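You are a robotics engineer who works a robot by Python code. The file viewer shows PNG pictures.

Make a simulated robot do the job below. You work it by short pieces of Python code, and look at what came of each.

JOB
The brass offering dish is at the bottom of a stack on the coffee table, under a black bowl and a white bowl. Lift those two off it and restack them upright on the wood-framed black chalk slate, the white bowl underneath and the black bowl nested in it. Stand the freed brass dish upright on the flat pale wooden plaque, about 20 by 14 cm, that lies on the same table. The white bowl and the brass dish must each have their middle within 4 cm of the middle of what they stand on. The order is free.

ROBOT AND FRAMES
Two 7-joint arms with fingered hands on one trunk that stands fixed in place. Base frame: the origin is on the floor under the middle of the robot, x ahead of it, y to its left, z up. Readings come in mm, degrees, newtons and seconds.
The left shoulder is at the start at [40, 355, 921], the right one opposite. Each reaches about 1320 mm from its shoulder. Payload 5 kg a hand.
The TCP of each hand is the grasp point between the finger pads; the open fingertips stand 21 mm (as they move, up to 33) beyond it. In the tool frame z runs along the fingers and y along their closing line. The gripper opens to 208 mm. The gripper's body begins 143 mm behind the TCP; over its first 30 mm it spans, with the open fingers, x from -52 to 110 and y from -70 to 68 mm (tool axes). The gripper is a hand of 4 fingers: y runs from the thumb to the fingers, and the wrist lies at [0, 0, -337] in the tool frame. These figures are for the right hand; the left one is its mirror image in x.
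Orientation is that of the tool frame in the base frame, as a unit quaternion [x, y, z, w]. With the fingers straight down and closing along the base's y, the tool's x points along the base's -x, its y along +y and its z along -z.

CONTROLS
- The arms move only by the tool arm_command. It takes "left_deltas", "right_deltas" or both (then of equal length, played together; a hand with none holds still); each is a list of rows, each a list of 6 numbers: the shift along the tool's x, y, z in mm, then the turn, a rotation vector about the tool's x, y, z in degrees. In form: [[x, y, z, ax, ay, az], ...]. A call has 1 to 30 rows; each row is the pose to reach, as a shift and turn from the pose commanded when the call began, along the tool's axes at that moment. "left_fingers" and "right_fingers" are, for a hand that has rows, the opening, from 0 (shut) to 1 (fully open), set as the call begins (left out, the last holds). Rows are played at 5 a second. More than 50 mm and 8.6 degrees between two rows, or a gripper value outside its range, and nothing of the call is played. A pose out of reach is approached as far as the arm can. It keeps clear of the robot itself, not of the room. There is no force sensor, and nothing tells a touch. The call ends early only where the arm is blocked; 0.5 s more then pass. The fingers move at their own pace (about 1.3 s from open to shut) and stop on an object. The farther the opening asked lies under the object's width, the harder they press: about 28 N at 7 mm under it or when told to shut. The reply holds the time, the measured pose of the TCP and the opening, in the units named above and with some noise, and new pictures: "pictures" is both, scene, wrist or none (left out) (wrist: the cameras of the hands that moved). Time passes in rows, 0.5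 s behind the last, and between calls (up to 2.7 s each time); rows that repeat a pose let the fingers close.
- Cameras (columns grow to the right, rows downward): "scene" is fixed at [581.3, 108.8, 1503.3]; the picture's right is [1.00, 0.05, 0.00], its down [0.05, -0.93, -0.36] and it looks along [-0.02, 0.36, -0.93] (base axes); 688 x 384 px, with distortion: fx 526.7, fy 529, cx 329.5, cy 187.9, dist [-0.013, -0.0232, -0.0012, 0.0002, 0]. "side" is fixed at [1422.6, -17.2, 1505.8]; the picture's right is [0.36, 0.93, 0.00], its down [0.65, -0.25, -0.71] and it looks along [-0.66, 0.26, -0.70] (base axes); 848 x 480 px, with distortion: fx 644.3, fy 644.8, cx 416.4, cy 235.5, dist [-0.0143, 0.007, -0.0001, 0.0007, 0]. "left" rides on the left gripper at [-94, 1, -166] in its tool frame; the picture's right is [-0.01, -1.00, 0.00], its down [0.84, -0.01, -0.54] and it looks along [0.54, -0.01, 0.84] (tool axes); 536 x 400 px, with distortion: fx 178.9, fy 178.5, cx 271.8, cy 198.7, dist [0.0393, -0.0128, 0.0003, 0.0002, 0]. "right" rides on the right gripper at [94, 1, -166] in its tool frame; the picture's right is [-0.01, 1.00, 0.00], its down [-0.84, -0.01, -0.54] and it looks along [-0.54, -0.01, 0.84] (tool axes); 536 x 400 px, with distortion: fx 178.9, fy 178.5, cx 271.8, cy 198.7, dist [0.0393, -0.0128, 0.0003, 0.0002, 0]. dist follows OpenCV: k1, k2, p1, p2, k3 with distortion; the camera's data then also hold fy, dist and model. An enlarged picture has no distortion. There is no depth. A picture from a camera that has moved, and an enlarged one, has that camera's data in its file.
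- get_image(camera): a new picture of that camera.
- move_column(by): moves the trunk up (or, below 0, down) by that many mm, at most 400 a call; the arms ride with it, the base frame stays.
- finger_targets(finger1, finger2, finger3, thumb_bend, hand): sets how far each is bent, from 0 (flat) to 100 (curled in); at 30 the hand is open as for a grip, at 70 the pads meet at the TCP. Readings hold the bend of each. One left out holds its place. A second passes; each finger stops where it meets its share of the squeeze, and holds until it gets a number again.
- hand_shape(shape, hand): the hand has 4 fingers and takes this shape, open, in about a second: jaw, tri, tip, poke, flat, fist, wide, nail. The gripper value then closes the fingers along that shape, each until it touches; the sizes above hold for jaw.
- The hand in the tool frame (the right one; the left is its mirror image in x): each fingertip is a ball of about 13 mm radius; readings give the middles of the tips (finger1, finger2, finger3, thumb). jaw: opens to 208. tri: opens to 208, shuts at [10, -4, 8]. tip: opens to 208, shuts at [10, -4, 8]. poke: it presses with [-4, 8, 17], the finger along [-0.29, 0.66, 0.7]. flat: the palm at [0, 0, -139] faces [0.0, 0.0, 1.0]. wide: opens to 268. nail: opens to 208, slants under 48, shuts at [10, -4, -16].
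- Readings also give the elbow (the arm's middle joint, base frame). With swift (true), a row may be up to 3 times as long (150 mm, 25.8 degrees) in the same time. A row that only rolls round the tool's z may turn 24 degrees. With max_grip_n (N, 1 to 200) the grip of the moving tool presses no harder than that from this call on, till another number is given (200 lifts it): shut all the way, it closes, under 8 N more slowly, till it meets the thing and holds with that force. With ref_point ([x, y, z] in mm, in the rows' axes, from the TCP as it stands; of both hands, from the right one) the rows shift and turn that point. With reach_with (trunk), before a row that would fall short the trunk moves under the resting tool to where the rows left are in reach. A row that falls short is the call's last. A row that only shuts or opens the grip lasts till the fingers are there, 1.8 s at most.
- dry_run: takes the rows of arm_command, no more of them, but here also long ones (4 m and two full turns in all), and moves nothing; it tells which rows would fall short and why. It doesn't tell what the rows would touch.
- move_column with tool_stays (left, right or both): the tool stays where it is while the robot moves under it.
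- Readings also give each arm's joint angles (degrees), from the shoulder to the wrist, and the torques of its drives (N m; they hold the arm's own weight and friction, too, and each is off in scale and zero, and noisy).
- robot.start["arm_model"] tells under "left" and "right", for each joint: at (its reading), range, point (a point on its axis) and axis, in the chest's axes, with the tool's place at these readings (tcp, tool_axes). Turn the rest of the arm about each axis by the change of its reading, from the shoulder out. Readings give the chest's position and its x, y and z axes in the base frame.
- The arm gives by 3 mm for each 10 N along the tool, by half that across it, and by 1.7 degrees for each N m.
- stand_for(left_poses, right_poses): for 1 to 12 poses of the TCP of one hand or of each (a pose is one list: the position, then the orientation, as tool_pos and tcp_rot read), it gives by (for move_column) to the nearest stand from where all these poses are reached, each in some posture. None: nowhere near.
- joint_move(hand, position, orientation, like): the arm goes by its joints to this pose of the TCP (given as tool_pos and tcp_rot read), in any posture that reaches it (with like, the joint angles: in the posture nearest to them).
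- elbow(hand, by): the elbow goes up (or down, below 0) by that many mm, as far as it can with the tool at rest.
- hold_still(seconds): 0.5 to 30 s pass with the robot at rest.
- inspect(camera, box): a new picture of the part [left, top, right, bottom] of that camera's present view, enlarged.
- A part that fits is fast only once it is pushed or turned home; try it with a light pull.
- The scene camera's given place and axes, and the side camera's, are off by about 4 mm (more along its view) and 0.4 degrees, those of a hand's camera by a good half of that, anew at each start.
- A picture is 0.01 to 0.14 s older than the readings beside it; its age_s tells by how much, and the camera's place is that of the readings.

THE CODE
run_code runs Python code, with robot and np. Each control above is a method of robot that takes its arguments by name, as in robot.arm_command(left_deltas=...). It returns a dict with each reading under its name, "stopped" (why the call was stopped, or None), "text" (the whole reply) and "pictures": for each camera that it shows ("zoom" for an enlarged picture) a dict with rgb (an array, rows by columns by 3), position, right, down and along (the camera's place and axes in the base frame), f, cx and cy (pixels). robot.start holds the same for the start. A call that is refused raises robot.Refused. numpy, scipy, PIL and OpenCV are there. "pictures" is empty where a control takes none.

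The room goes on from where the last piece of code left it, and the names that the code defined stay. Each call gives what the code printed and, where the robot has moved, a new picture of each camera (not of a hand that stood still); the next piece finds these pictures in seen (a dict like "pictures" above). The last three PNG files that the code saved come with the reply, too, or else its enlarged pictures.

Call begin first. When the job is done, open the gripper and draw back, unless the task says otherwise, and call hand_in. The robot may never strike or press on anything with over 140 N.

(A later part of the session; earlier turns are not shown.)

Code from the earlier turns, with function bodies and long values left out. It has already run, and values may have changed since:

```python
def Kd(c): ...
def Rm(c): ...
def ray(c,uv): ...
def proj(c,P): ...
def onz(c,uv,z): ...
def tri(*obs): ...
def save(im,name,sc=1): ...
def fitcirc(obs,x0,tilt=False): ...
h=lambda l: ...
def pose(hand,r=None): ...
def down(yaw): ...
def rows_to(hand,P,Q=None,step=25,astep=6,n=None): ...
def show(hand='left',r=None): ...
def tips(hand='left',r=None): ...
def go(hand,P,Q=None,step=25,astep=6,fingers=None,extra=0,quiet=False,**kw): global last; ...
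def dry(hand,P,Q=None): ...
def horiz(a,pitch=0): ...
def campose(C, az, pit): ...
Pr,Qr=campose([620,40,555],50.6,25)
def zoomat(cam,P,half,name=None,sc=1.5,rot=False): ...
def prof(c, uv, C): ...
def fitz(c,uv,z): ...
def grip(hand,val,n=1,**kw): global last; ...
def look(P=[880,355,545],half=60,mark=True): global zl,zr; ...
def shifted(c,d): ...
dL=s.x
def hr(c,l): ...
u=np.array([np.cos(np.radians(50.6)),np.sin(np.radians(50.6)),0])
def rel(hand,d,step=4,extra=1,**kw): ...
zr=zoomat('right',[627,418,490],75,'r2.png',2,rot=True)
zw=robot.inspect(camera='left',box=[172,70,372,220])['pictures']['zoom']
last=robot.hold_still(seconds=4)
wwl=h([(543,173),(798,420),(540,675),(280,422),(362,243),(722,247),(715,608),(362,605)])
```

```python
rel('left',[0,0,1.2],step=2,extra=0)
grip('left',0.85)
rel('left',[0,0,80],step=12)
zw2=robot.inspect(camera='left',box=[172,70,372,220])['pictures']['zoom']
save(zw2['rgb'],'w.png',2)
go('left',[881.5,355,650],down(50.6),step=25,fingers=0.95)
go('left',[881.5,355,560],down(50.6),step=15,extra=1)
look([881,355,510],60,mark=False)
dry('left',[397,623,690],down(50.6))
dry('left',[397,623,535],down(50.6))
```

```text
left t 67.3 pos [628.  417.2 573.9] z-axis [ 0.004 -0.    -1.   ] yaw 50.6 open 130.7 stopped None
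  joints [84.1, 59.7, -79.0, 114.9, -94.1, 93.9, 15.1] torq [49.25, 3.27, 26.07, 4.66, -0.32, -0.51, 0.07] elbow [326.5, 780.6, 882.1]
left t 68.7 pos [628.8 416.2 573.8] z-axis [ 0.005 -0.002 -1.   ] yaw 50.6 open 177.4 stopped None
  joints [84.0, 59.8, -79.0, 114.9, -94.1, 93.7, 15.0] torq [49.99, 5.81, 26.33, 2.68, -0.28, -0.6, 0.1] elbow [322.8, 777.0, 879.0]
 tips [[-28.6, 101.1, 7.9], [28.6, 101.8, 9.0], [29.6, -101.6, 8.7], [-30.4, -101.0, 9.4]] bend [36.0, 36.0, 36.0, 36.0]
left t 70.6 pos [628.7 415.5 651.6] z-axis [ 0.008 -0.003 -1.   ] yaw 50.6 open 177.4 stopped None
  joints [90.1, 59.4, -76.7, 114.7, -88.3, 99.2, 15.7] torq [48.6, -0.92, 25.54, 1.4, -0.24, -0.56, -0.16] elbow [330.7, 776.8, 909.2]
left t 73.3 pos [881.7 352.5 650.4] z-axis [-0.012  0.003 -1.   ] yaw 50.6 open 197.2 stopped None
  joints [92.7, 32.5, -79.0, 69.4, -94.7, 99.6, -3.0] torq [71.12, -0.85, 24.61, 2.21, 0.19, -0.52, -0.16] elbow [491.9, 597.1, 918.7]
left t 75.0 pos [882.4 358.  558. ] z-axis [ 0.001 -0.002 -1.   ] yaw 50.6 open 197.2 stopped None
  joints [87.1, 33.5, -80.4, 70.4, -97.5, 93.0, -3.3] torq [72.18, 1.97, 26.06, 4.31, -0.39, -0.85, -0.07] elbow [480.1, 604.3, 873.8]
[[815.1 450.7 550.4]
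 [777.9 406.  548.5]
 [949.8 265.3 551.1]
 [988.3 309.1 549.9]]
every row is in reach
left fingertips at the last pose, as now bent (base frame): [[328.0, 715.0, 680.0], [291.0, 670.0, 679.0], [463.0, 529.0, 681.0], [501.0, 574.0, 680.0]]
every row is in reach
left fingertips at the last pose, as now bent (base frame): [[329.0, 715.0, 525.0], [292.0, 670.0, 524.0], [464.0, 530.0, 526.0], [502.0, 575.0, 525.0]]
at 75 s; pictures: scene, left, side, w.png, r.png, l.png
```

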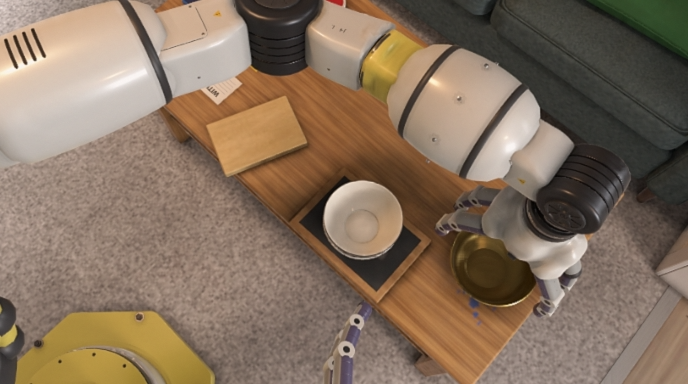

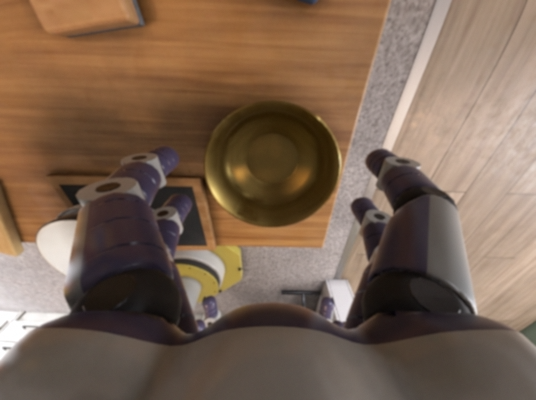

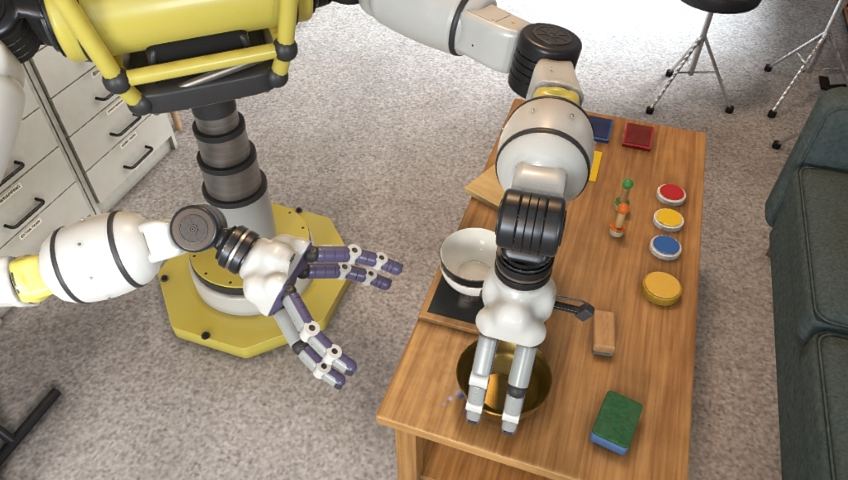

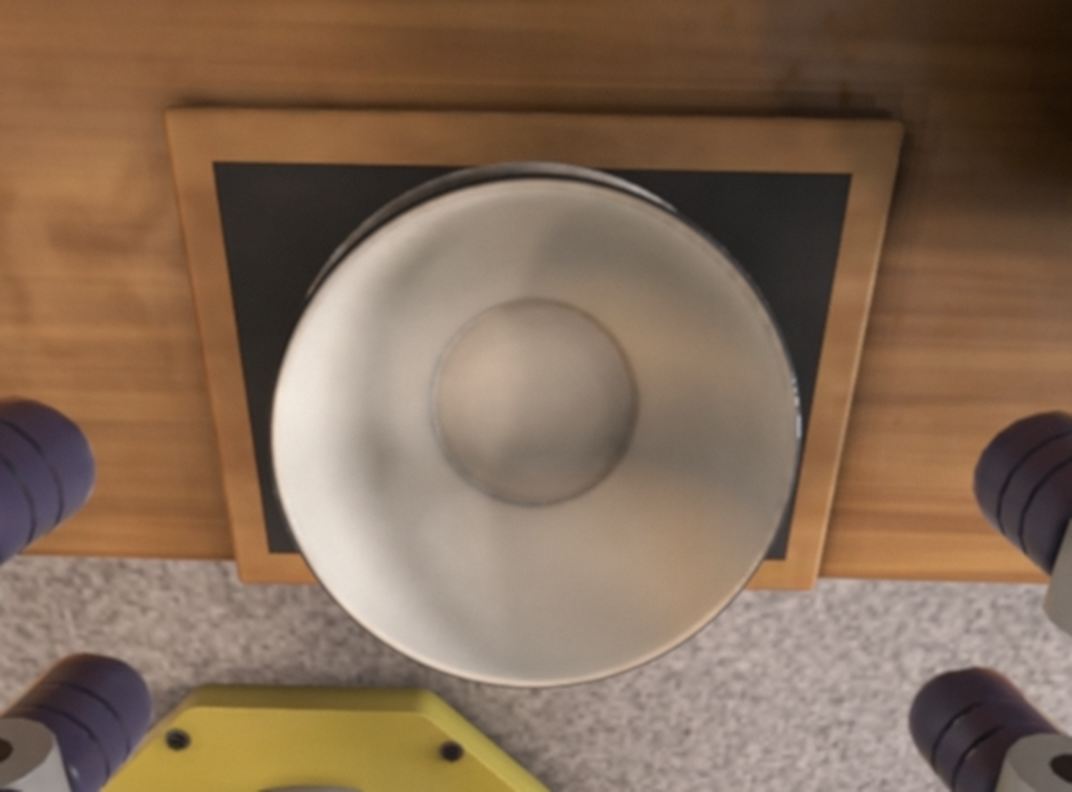

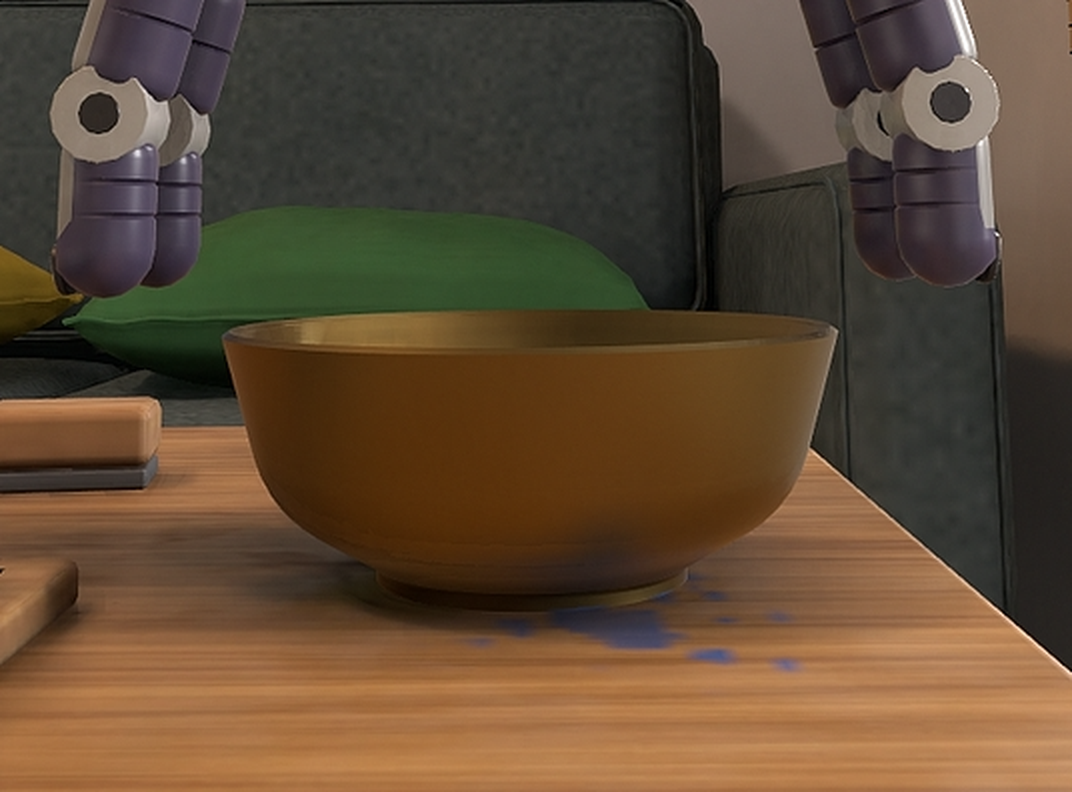

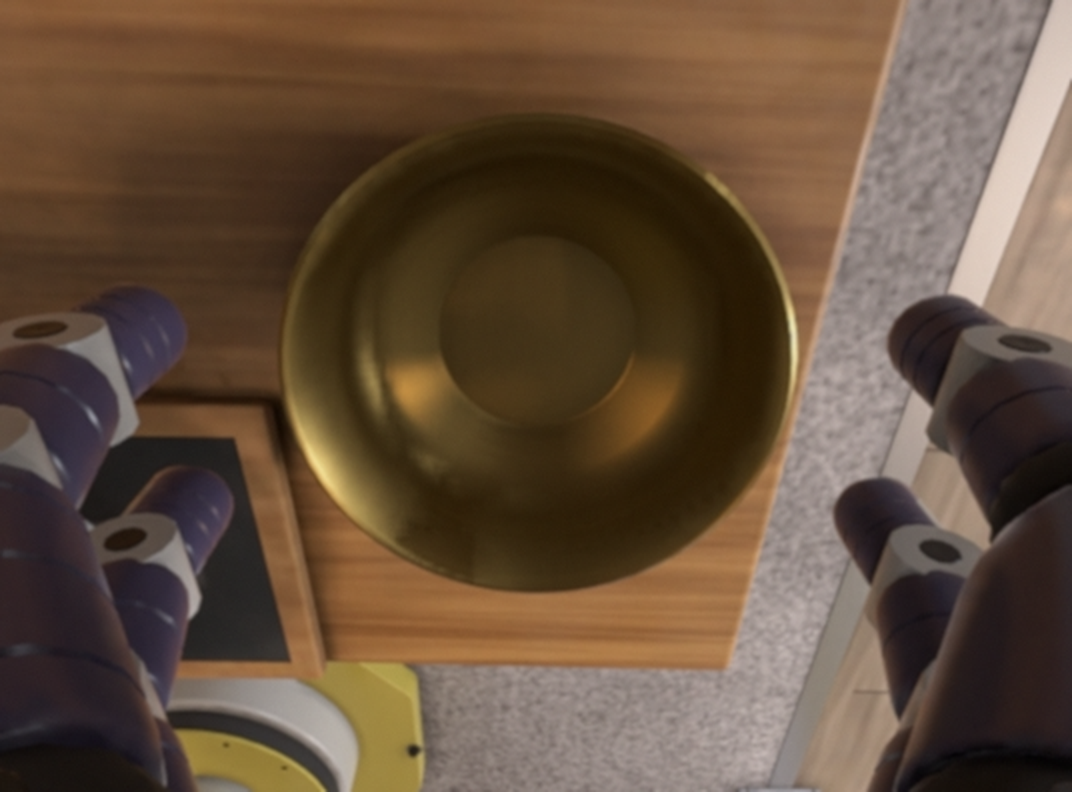

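```python
go('left',[881.3,354.8,523],down(50.6),step=8,extra=1)
zb0=pose('left')[0].copy()
grip('left',0.0,n=1,max_grip_n=20)
last=robot.hold_still(seconds=0.6);show();print(last['left_fingertips'])
zb0=pose('left')[0].copy()
rel('left',[0,0,15],step=3)
look([881,355,510],60,mark=False)
```

```text
left t 76.5 pos [881.6 351.8 524.6] z-axis [ 0.004 -0.003 -1.   ] yaw 50.6 open 197.2 stopped None
  joints [85.1, 33.2, -81.0, 70.4, -98.6, 90.8, -3.0] torq [70.23, 1.57, 25.25, 5.05, -0.38, -0.65, 0.03] elbow [480.9, 603.8, 860.9]
left t 78.8 pos [881.4 352.3 524.1] z-axis [ 0.004 -0.003 -1.   ] yaw 50.6 open 151.7 stopped None
  joints [85.1, 33.3, -81.0, 70.5, -98.6, 90.7, -3.0] torq [71.72, 1.98, 25.76, 3.98, -0.25, -0.75, -0.05] elbow [480.3, 603.8, 859.2]
 tips [[-28.7, 89.5, 7.8], [29.5, 87.2, 8.5], [28.4, -88.9, 8.7], [-29.0, -90.0, 7.6]] bend [40.0, 41.0, 41.0, 40.0]
left t 79.4 pos [882.5 353.9 524.2] z-axis [ 0.006 -0.004 -1.   ] yaw 50.4 open 146.5 stopped None
  joints [85.1, 33.3, -81.0, 70.5, -98.7, 90.7, -3.0] torq [72.74, 1.2, 25.31, 3.64, -0.37, -0.55, 0.03] elbow [479.9, 605.0, 857.1]
[[-29.0, 86.5, 8.9], [28.9, 84.8, 8.2], [29.6, -84.0, 9.4], [-29.8, -87.8, 9.2]]
left t 80.9 pos [881.3 352.4 540.6] z-axis [ 0.004 -0.005 -1.   ] yaw 50.4 open 146.4 stopped None
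  joints [85.9, 33.5, -80.6, 70.9, -98.2, 91.8, -2.8] torq [74.04, 1.54, 27.17, 4.89, -0.2, -0.55, 0.04] elbow [478.0, 604.4, 862.3]
[[833.2 429.8 531.1]
 [797.6 384.1 531.9]
 [927.2 276.  531.7]
 [968.  319.4 531.9]]
at 81 s; pictures: scene, left, side, r.png, l.png
```

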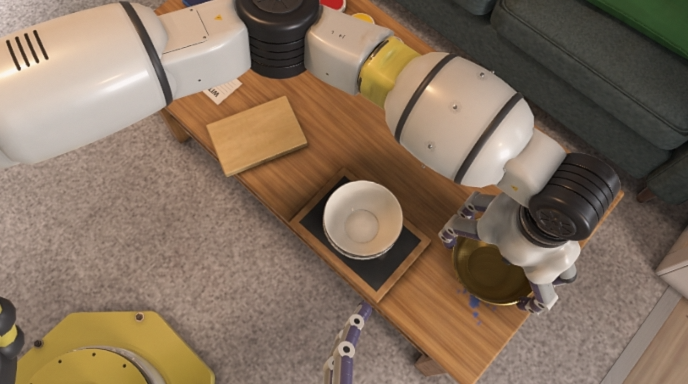

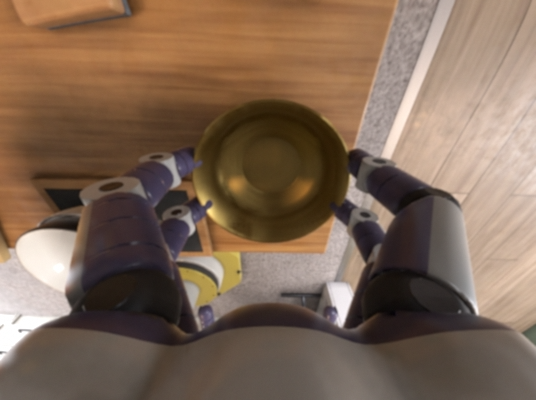

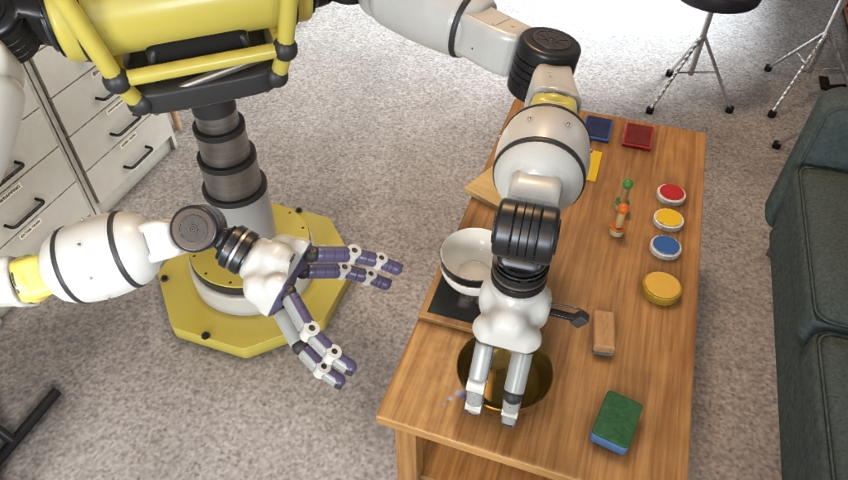

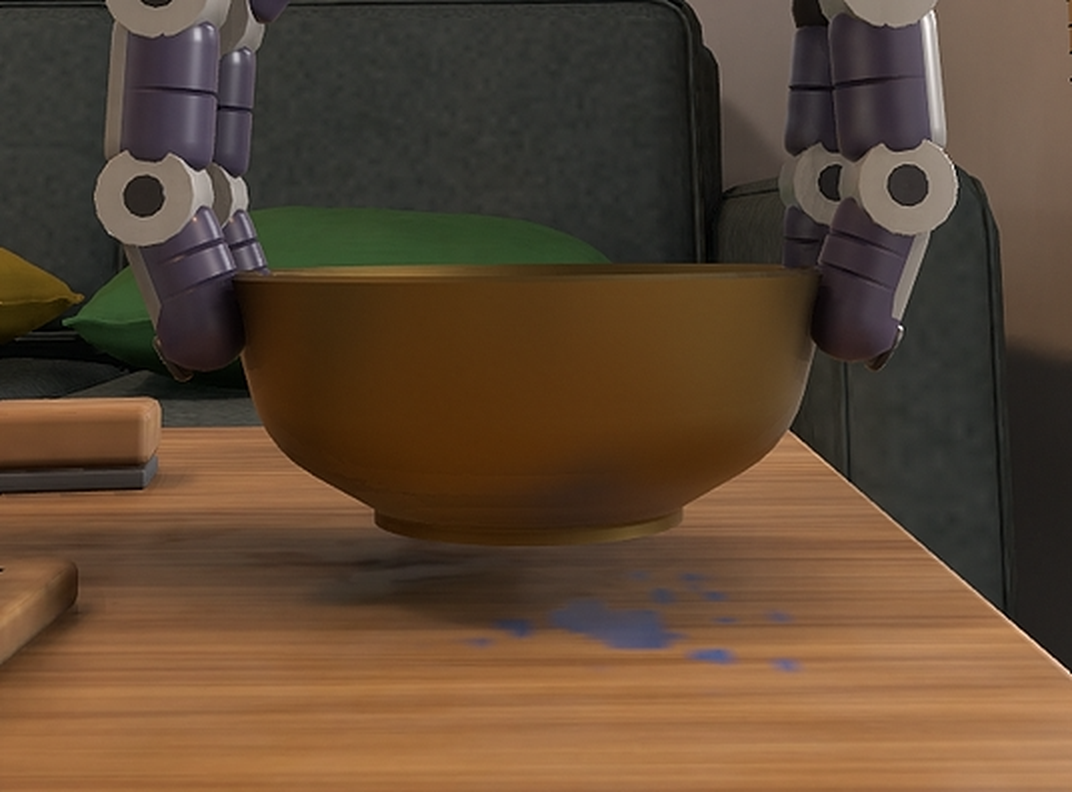

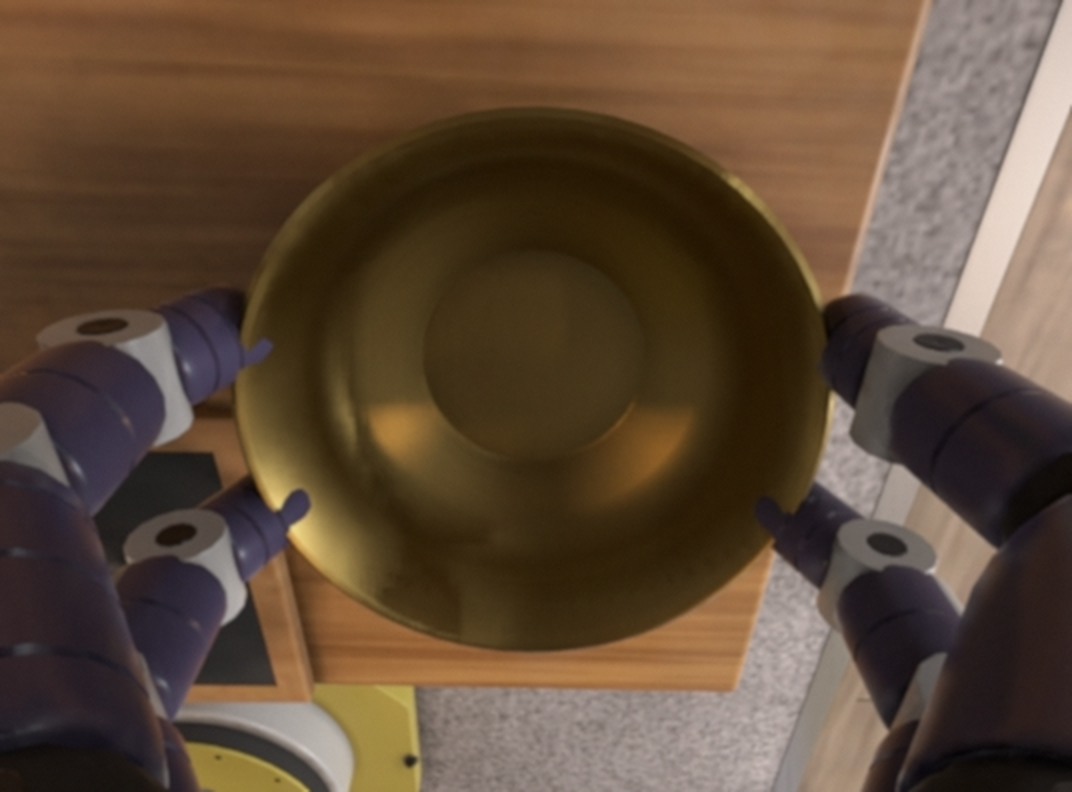

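```python
go('left',[881,354,680],down(50.6),step=12)
go('left',[640,520,680],down(50.6),step=15)
go('left',[397,623,670],down(50.6),step=15,extra=1)
go('left',[397,623,565],down(50.6),step=10,extra=1)
look([397,623,500],80,mark=False)
zsd=zoomat('side',[397,623,500],80,'s.png',1.3)
```

```text
left t 83.8 pos [881.5 355.3 679.2] z-axis [ 0.001  0.003 -1.   ] yaw 50.9 open 146.3 stopped None
  joints [94.0, 32.8, -78.0, 69.9, -94.6, 101.0, -2.4] torq [73.71, 0.73, 25.27, 4.22, -0.18, -0.39, -0.1] elbow [488.0, 601.3, 929.7]
left t 88.2 pos [639.3 520.4 681.3] z-axis [ 0.006  0.001 -1.   ] yaw 50.4 open 145.5 stopped None
  joints [90.3, 66.4, -74.0, 109.6, -87.7, 101.9, 3.7] torq [47.78, 3.09, 26.94, 0.16, -0.34, -0.67, -0.18] elbow [277.0, 808.4, 921.5]
left t 92.5 pos [397.  623.9 669. ] z-axis [-0.009  0.    -1.   ] yaw 50.6 open 145.5 stopped None
  joints [87.2, 98.6, -71.8, 133.5, -81.3, 97.7, -3.9] torq [19.21, 5.82, 23.89, -1.89, -0.05, -0.5, 0.02] elbow [-1.3, 864.9, 941.4]
left t 95.4 pos [398.2 621.  565.9] z-axis [ 0.003  0.004 -1.   ] yaw 51.0 open 145.5 stopped None
  joints [81.5, 99.4, -81.5, 134.8, -91.6, 85.6, -3.3] torq [19.62, 10.14, 22.76, 1.15, -0.44, -0.57, 0.11] elbow [-4.5, 864.2, 943.3]
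[[349.2 698.  557.1]
 [314.1 651.9 557.6]
 [444.9 545.2 556.4]
 [485.4 589.5 558.4]]
at 95 s; pictures: scene, left, side, r.png, l.png, s.png
```

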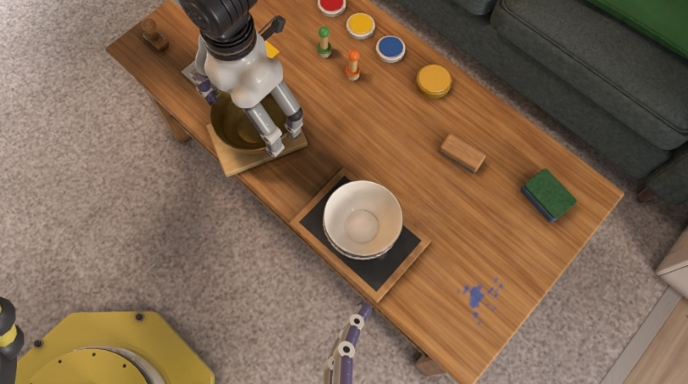

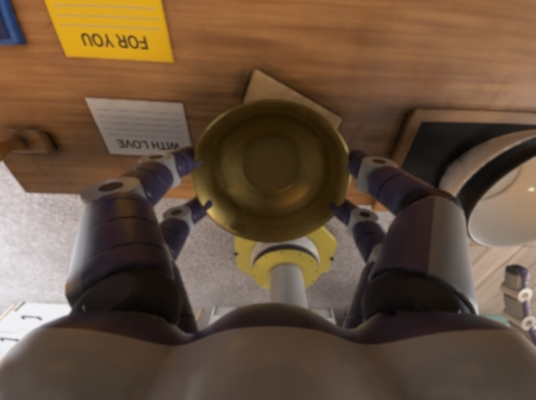

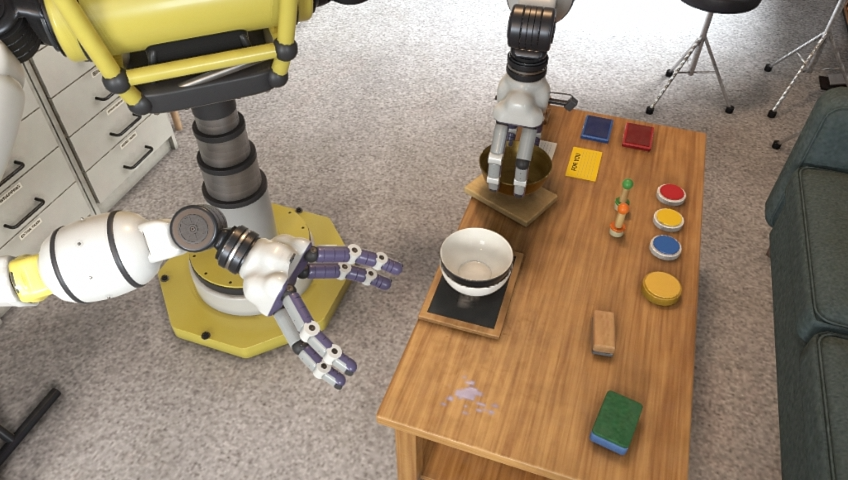

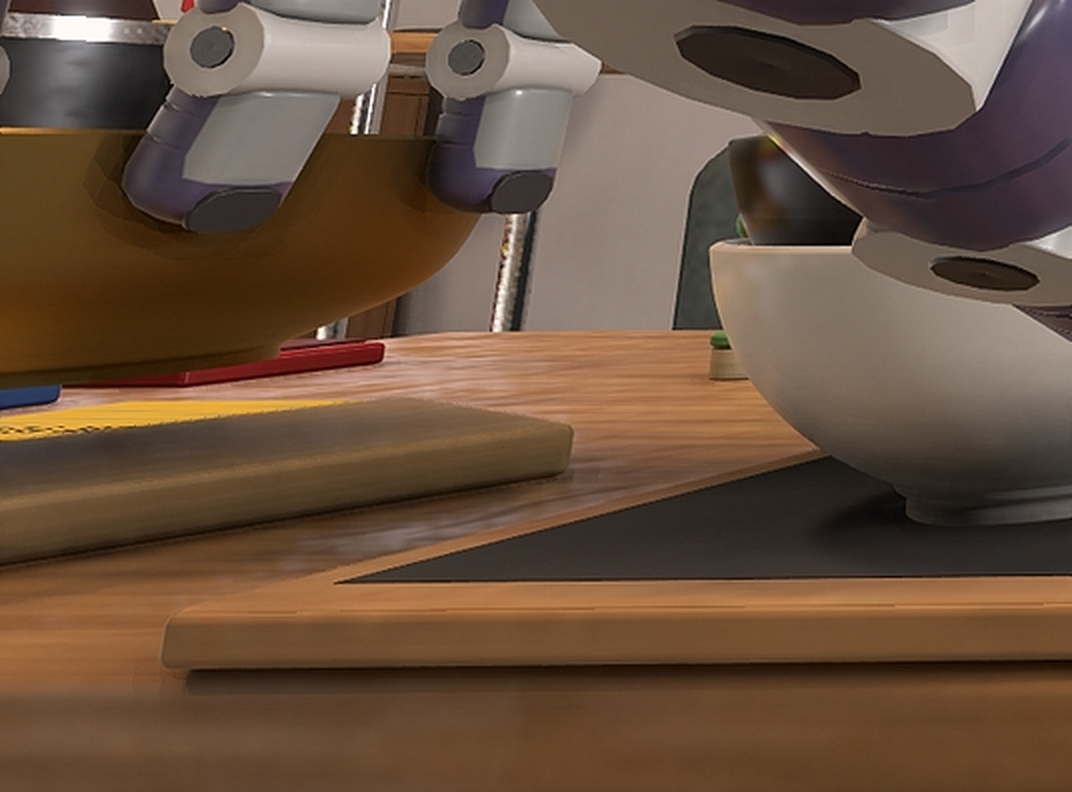

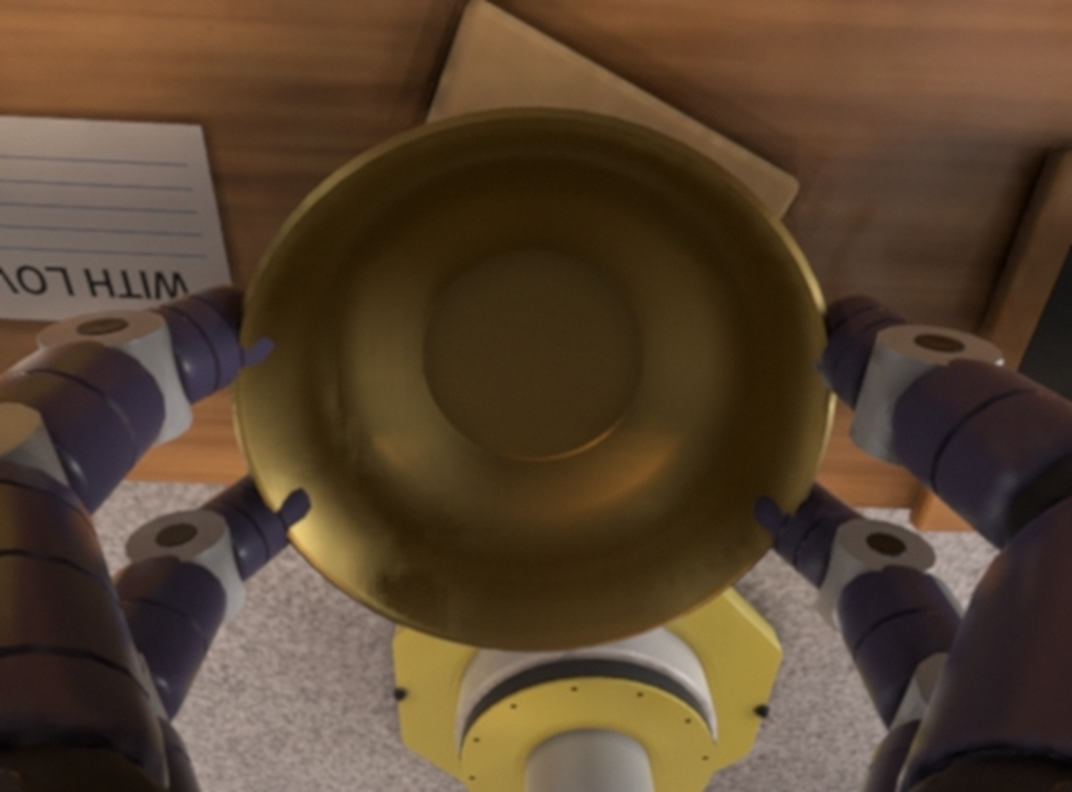

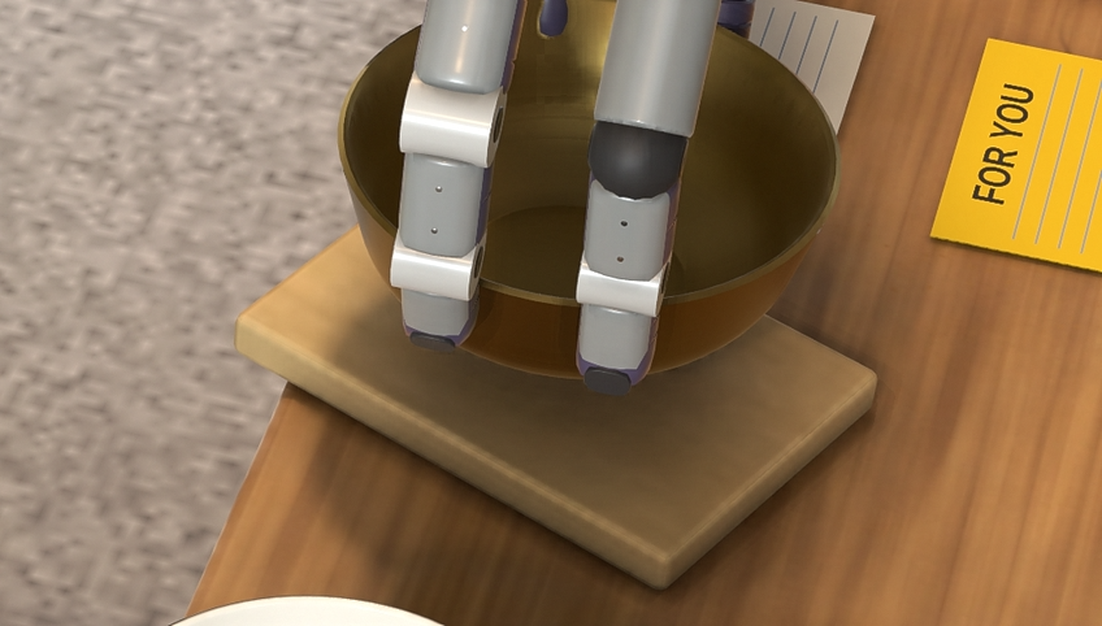

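```python
print(prof(zr,hr(zr,(565,423)),[508,607]),prof(zr,hr(zr,(565,472)),[508,607]))
print(onz(shifted(zl,dL),h([(482,0),(798,185)]),477))
rel('left',[-0.5,1.5,-17],step=4)
def tq():
    t=last['left_joint torques'];return t[0]+t[1]+t[2]
T0=tq();print(T0)
for i in range(6):
    z0=pose('left')[0][2]
    rel('left',[0,0,-2.5],step=1.3)
    print('  d',round(pose('left')[0][2]-z0,1),round(tq()-T0,1))
    if tq()<T0-5: break
look([397,623,500],80,mark=False)
```

```text
(5.6, 479.7) (4.1, 464.1)
[[453.20568332 720.72566018 477.        ]
 [506.69280133 610.54427117 477.        ]]
left t 97.1 pos [396.9 622.5 550.2] z-axis [ 0.003  0.004 -1.   ] yaw 51.0 open 145.5 stopped None
  joints [80.1, 99.4, -82.7, 134.7, -93.3, 83.6, -3.3] torq [18.97, 10.15, 23.11, 1.77, -0.16, -0.57, 0.08] elbow [-4.5, 864.2, 943.3]
52.23
left t 98.2 pos [397.4 622.7 546.7] z-axis [ 0.003  0.004 -1.   ] yaw 51.0 open 145.4 stopped None
  joints [79.9, 99.3, -82.8, 134.7, -93.6, 83.3, -3.3] torq [20.37, 11.54, 23.0, 2.06, -0.2, -0.42, 0.03] elbow [-5.1, 865.3, 938.3]
  d -3.5 2.7
left t 99.3 pos [397.3 623.7 544.4] z-axis [ 0.003  0.004 -1.   ] yaw 51.0 open 145.4 stopped None
  joints [79.6, 99.3, -83.0, 134.6, -93.8, 82.9, -3.4] torq [18.93, 10.78, 23.81, 2.76, -0.47, -0.64, -0.02] elbow [-5.1, 865.3, 938.3]
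  d -2.3 1.3
left t 100.4 pos [397.7 622.7 541.4] z-axis [ 0.004  0.002 -1.   ] yaw 51.1 open 145.4 stopped None
  joints [79.4, 99.4, -83.2, 134.6, -94.0, 82.6, -3.4] torq [19.07, 10.69, 21.88, 2.44, -0.29, -0.54, -0.17] elbow [-5.7, 862.7, 942.1]
  d -3.0 -0.6
left t 101.5 pos [397.8 622.7 541. ] z-axis [ 0.005 -0.002 -1.   ] yaw 51.1 open 145.2 stopped None
  joints [79.3, 99.5, -83.2, 134.6, -94.1, 82.3, -3.5] torq [16.88, 11.32, 20.03, 2.51, -0.09, -0.73, -0.21] elbow [-6.5, 861.7, 942.7]
  d -0.4 -4.0
left t 102.6 pos [396.5 624.  541.7] z-axis [ 0.006  0.001 -1.   ] yaw 51.1 open 145.3 stopped None
  joints [79.3, 99.5, -83.2, 134.6, -94.2, 82.2, -3.5] torq [14.5, 10.68, 17.9, 2.27, -0.4, -0.82, -0.12] elbow [-6.5, 861.7, 942.7]
  d 0.7 -9.1
[[348.  700.1 533.4]
 [312.4 654.8 533. ]
 [443.3 548.2 532.5]
 [482.2 591.5 535.2]]
at 103 s; pictures: scene, left, side, r.png, l.png
```

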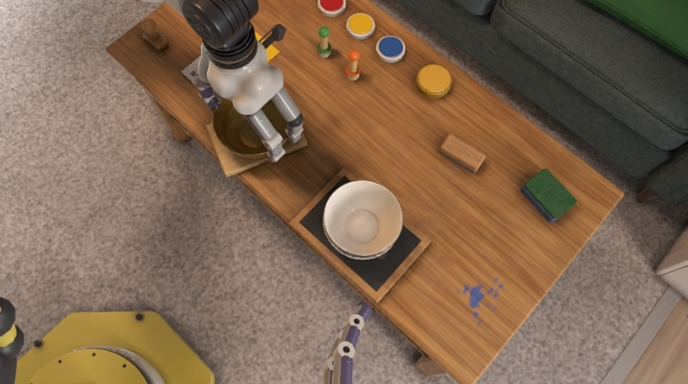

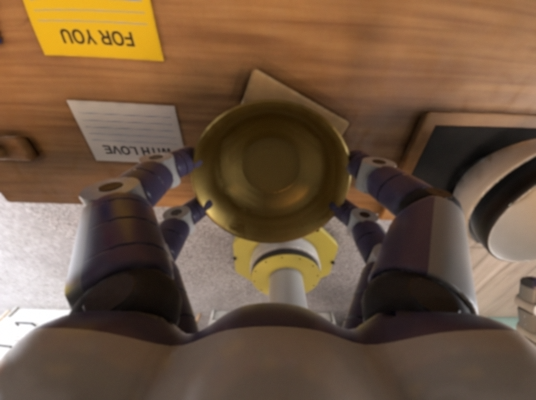

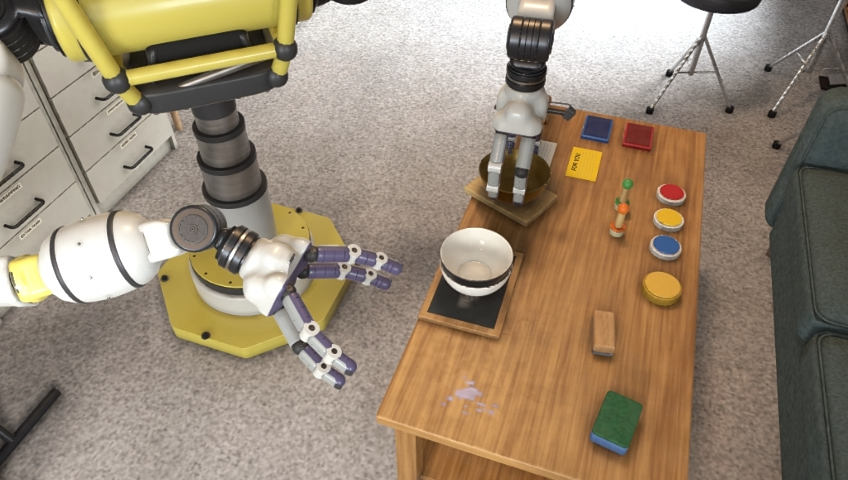

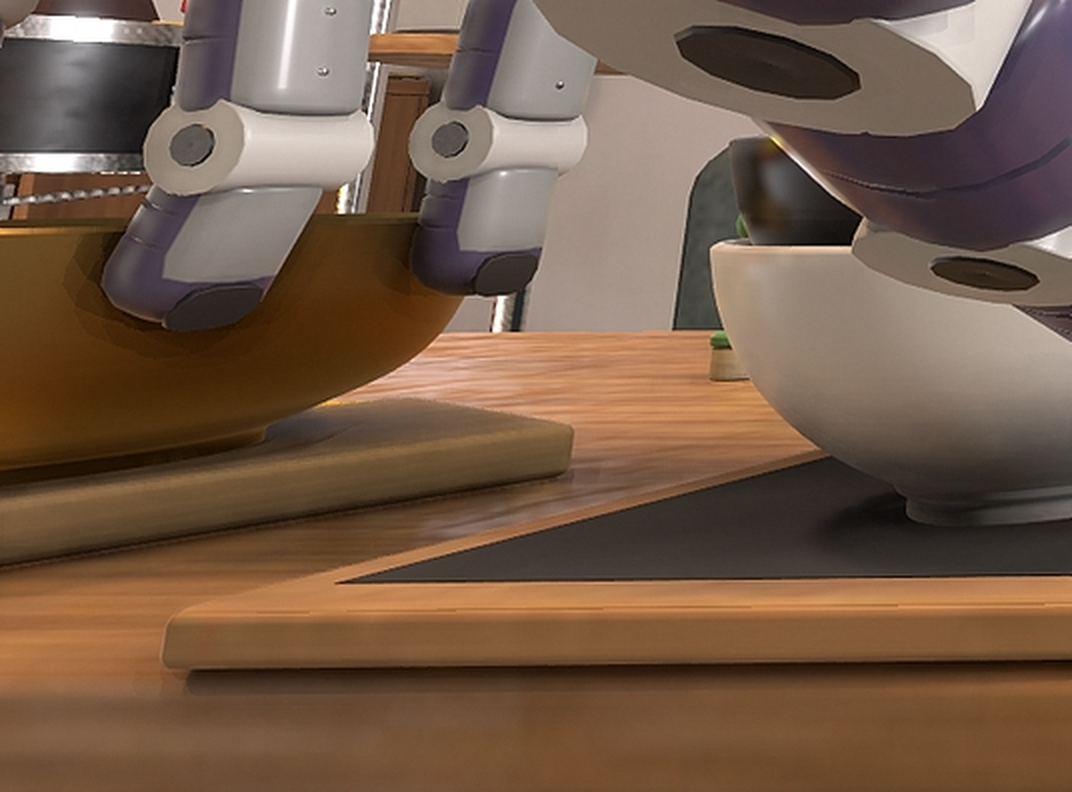

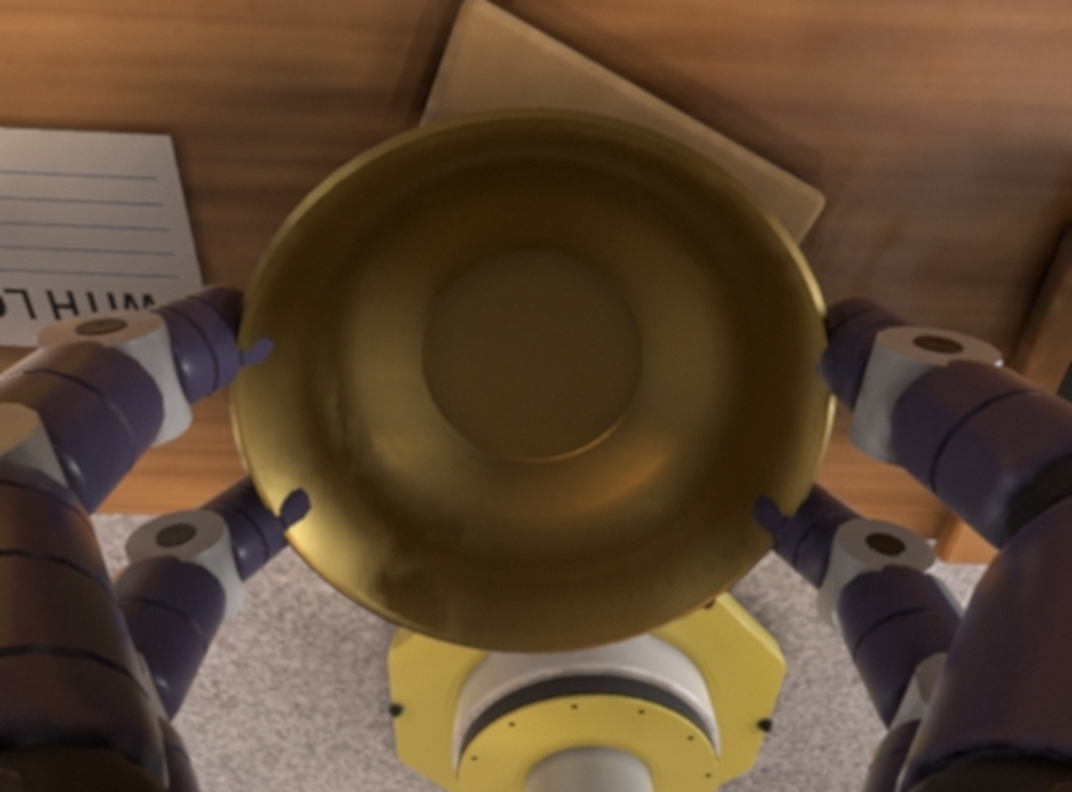

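```python
rel('left',[0,0,3.5],step=2,extra=0)
grip('left',0.95)
rel('left',[0,0,60],step=10,extra=0)
rel('left',[0,0,110],step=20,fingers=1.0)
zf=robot.inspect(camera='left',box=[192,70,352,200])['pictures']['zoom']
save(zf['rgb'],'l.png',2)
go('right',Pr-120*u+[0,0,60],Qr,step=20)
zf2=robot.inspect(camera='side',box=[400,130,590,350])['pictures']['zoom']
save(zf2['rgb'],'s.png',1.5)
zf3=robot.inspect(camera='scene',box=[190,70,450,310])['pictures']['zoom']
save(zf3['rgb'],'c.png',2)
```

```text
left t 103.5 pos [396.1 622.5 541.1] z-axis [ 0.006  0.001 -1.   ] yaw 51.1 open 145.4 stopped None
  joints [79.2, 99.5, -83.1, 134.8, -94.2, 82.3, -3.2] torq [15.99, 9.9, 19.75, 2.7, 0.22, -0.44, -0.15] elbow [-6.5, 861.7, 942.7]
left t 104.8 pos [396.  622.4 540.3] z-axis [ 0.001  0.003 -1.   ] yaw 51.1 open 198.7 stopped None
  joints [79.1, 99.2, -83.2, 134.7, -94.3, 82.4, -3.1] torq [18.53, 10.44, 22.33, 2.89, -0.19, -0.56, -0.15] elbow [-5.5, 863.3, 942.3]
 tips [[-29.2, 110.7, 8.7], [29.4, 112.3, 8.3], [28.7, -112.2, 8.6], [-29.7, -112.1, 9.2]] bend [32.0, 32.0, 32.0, 32.0]
left t 106.6 pos [399.6 624.4 599. ] z-axis [ 0.002  0.001 -1.   ] yaw 51.1 open 198.8 stopped None
  joints [85.1, 99.7, -80.0, 134.8, -88.5, 89.4, -3.8] torq [18.39, 8.33, 24.17, 1.74, -0.07, -0.39, 0.03] elbow [-8.3, 864.1, 940.5]
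left t 108.3 pos [397.1 622.5 710. ] z-axis [ 0.002  0.001 -1.   ] yaw 51.1 open 207.9 stopped None
  joints [89.7, 97.9, -68.2, 132.8, -77.9, 101.9, -2.7] torq [19.3, 2.67, 21.65, -3.42, -0.23, -0.52, 0.03] elbow [6.2, 866.4, 944.7]
right t 109.9 pos [665.6  96.2 631.4] z-axis [ 0.577  0.695 -0.429] yaw 50.4 open 208.0 stopped None
  joints [61.1, 32.4, -74.8, 126.9, -158.4, 53.1, 137.7] torq [48.46, 2.26, 28.56, 7.24, -1.5, -3.15, 0.33] elbow [421.2, -600.8, 684.7]
at 110 s; pictures: scene, right, left, side, l.png, s.png, c.png
```

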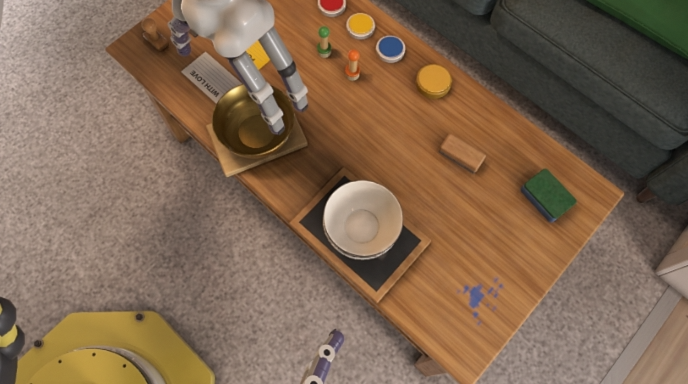

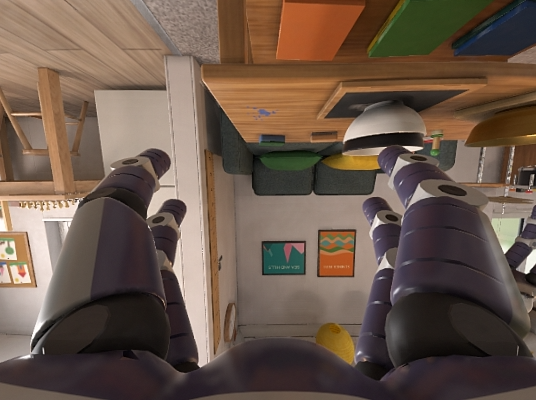

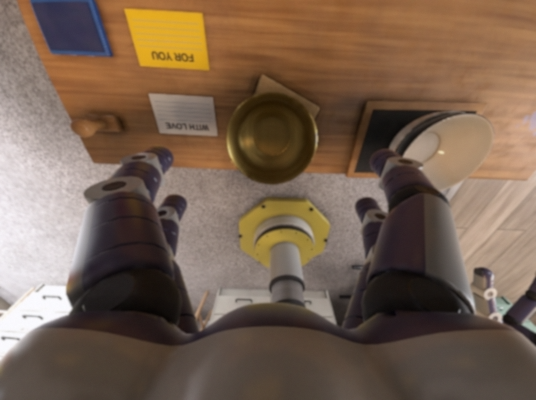

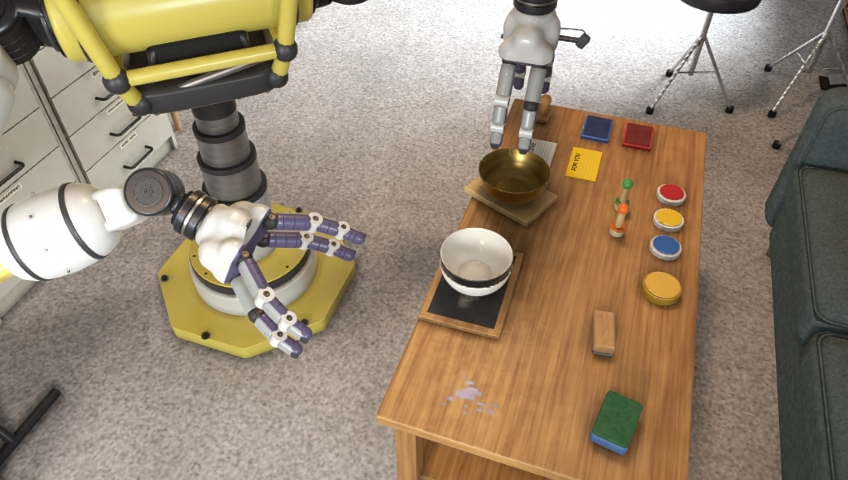

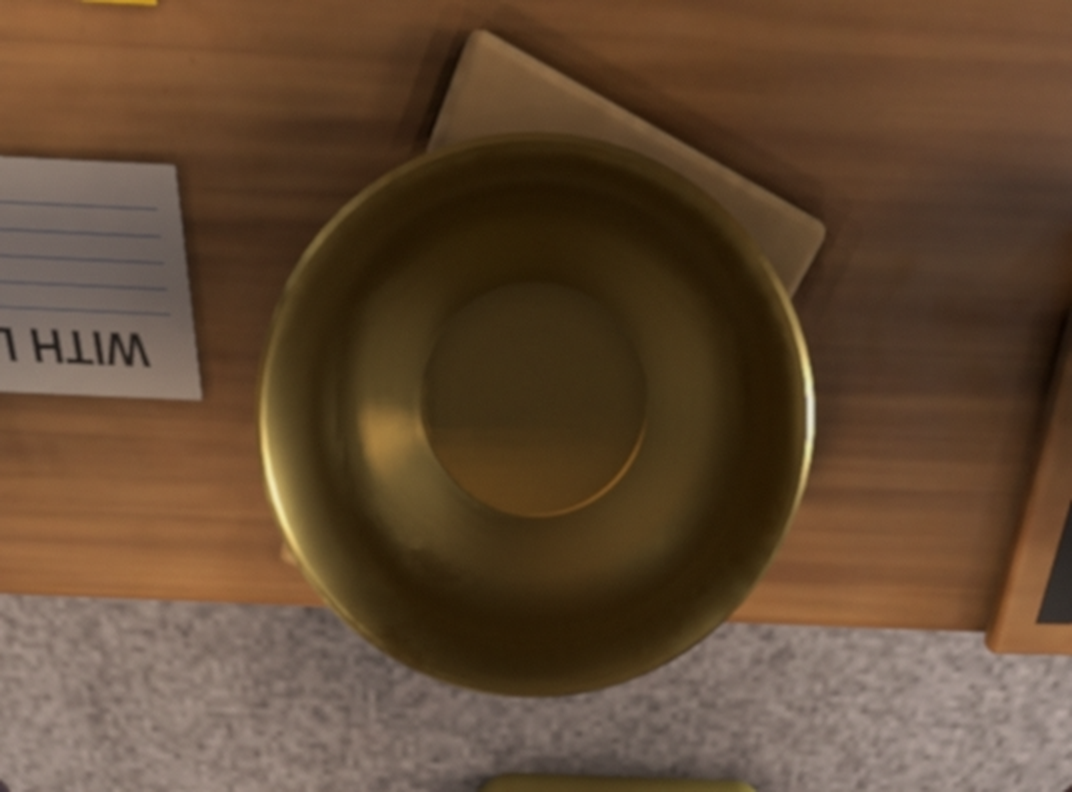

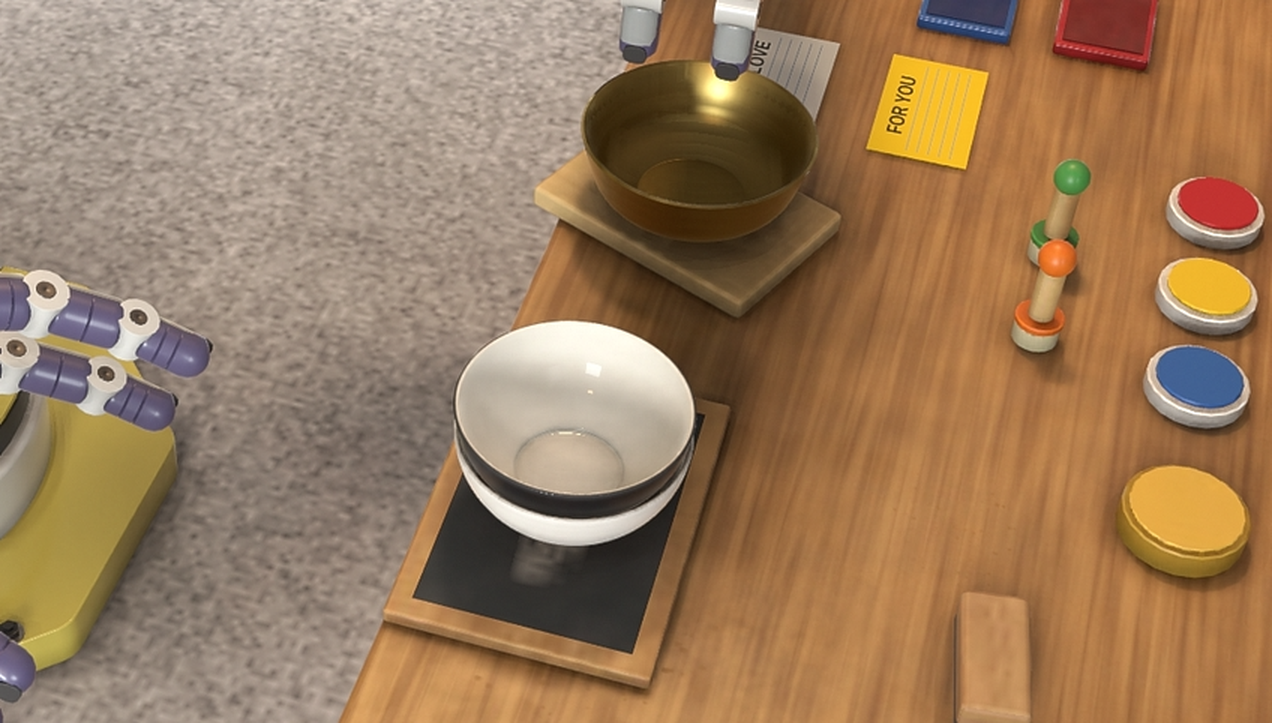

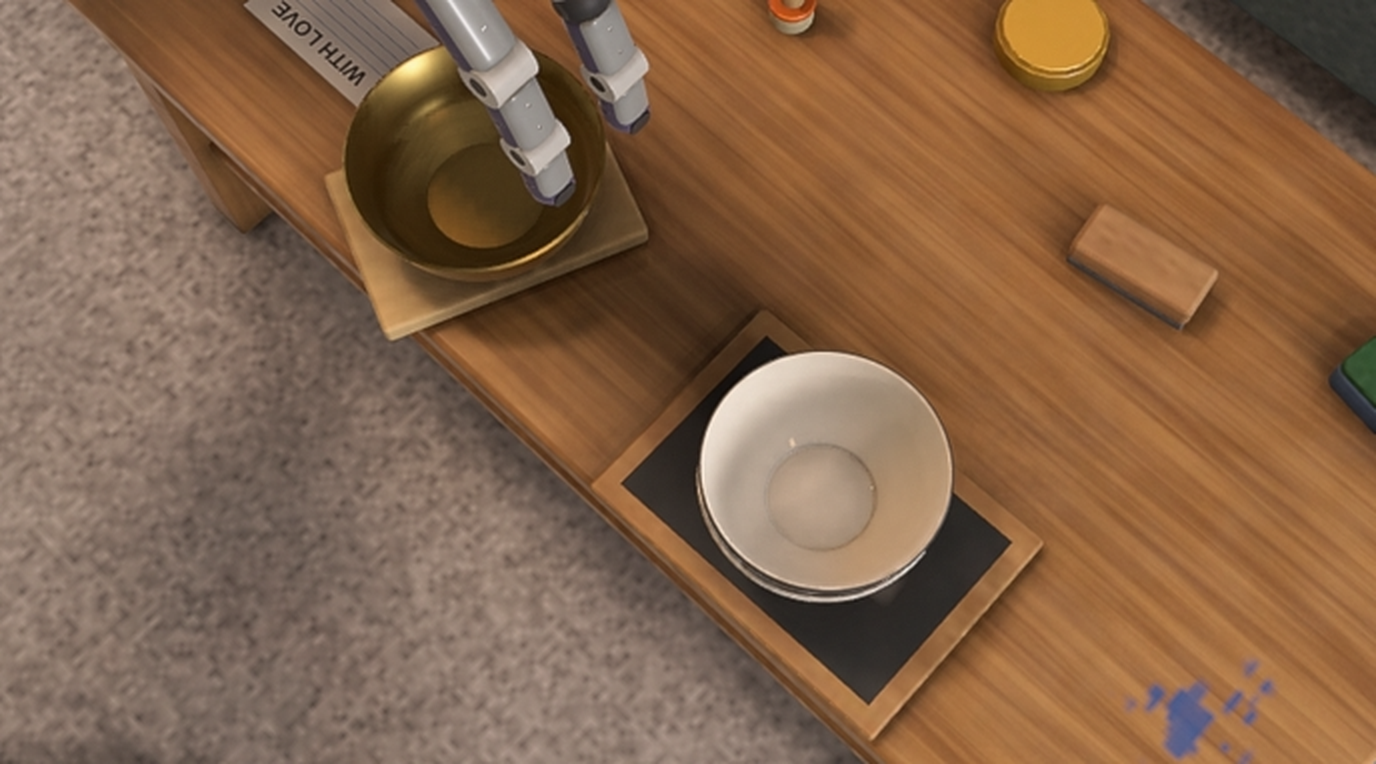

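```python
c=shifted(zf,dL)
b,_=fitz(c,h([(540,132),(815,415),(538,696),(259,415),(345,213),(735,213),(735,610),(340,613)]),544)
pl=onz(c,h([(827,228),(282,556)]),477).mean(0)
print('brass',b,'plaque',pl,np.linalg.norm(b[:2]-pl[:2]))
pl2=onz(zf3,h([(325,176),(649,234)]),478).mean(0); fl=onz(zf3,h((486,195)),484)
print('scene: plaque',pl2,'brass floor',fl,np.linalg.norm(pl2[:2]-fl[:2]))
sl=onz(zf3,h([(622,483),(768,336),(1010,544),(870,704)]),475).mean(0)
k,_=fitz(zf3,h([(826,350),(954,472),(828,591),(699,470)]),567)
print('slate',sl,'black',k,np.linalg.norm(sl[:2]-k[:2]))
last=robot.hold_still(seconds=3)
zr=zoomat('right',[628,418,510],60,'r.png',2,rot=True)
```

```text
brass [399.7 626.6  83.8] plaque [397.52612172 625.60216071 477.        ] 2.391951093262567
scene: plaque [394.9272087  619.94124884 478.        ] brass floor [395.33199778 624.33803659 484.        ] 4.4153818312418105
slate [626.47317085 415.13298399 475.        ] black [627.7 415.8  74.2] 1.396431205944672
at 113 s; pictures: scene, side, r.png
```

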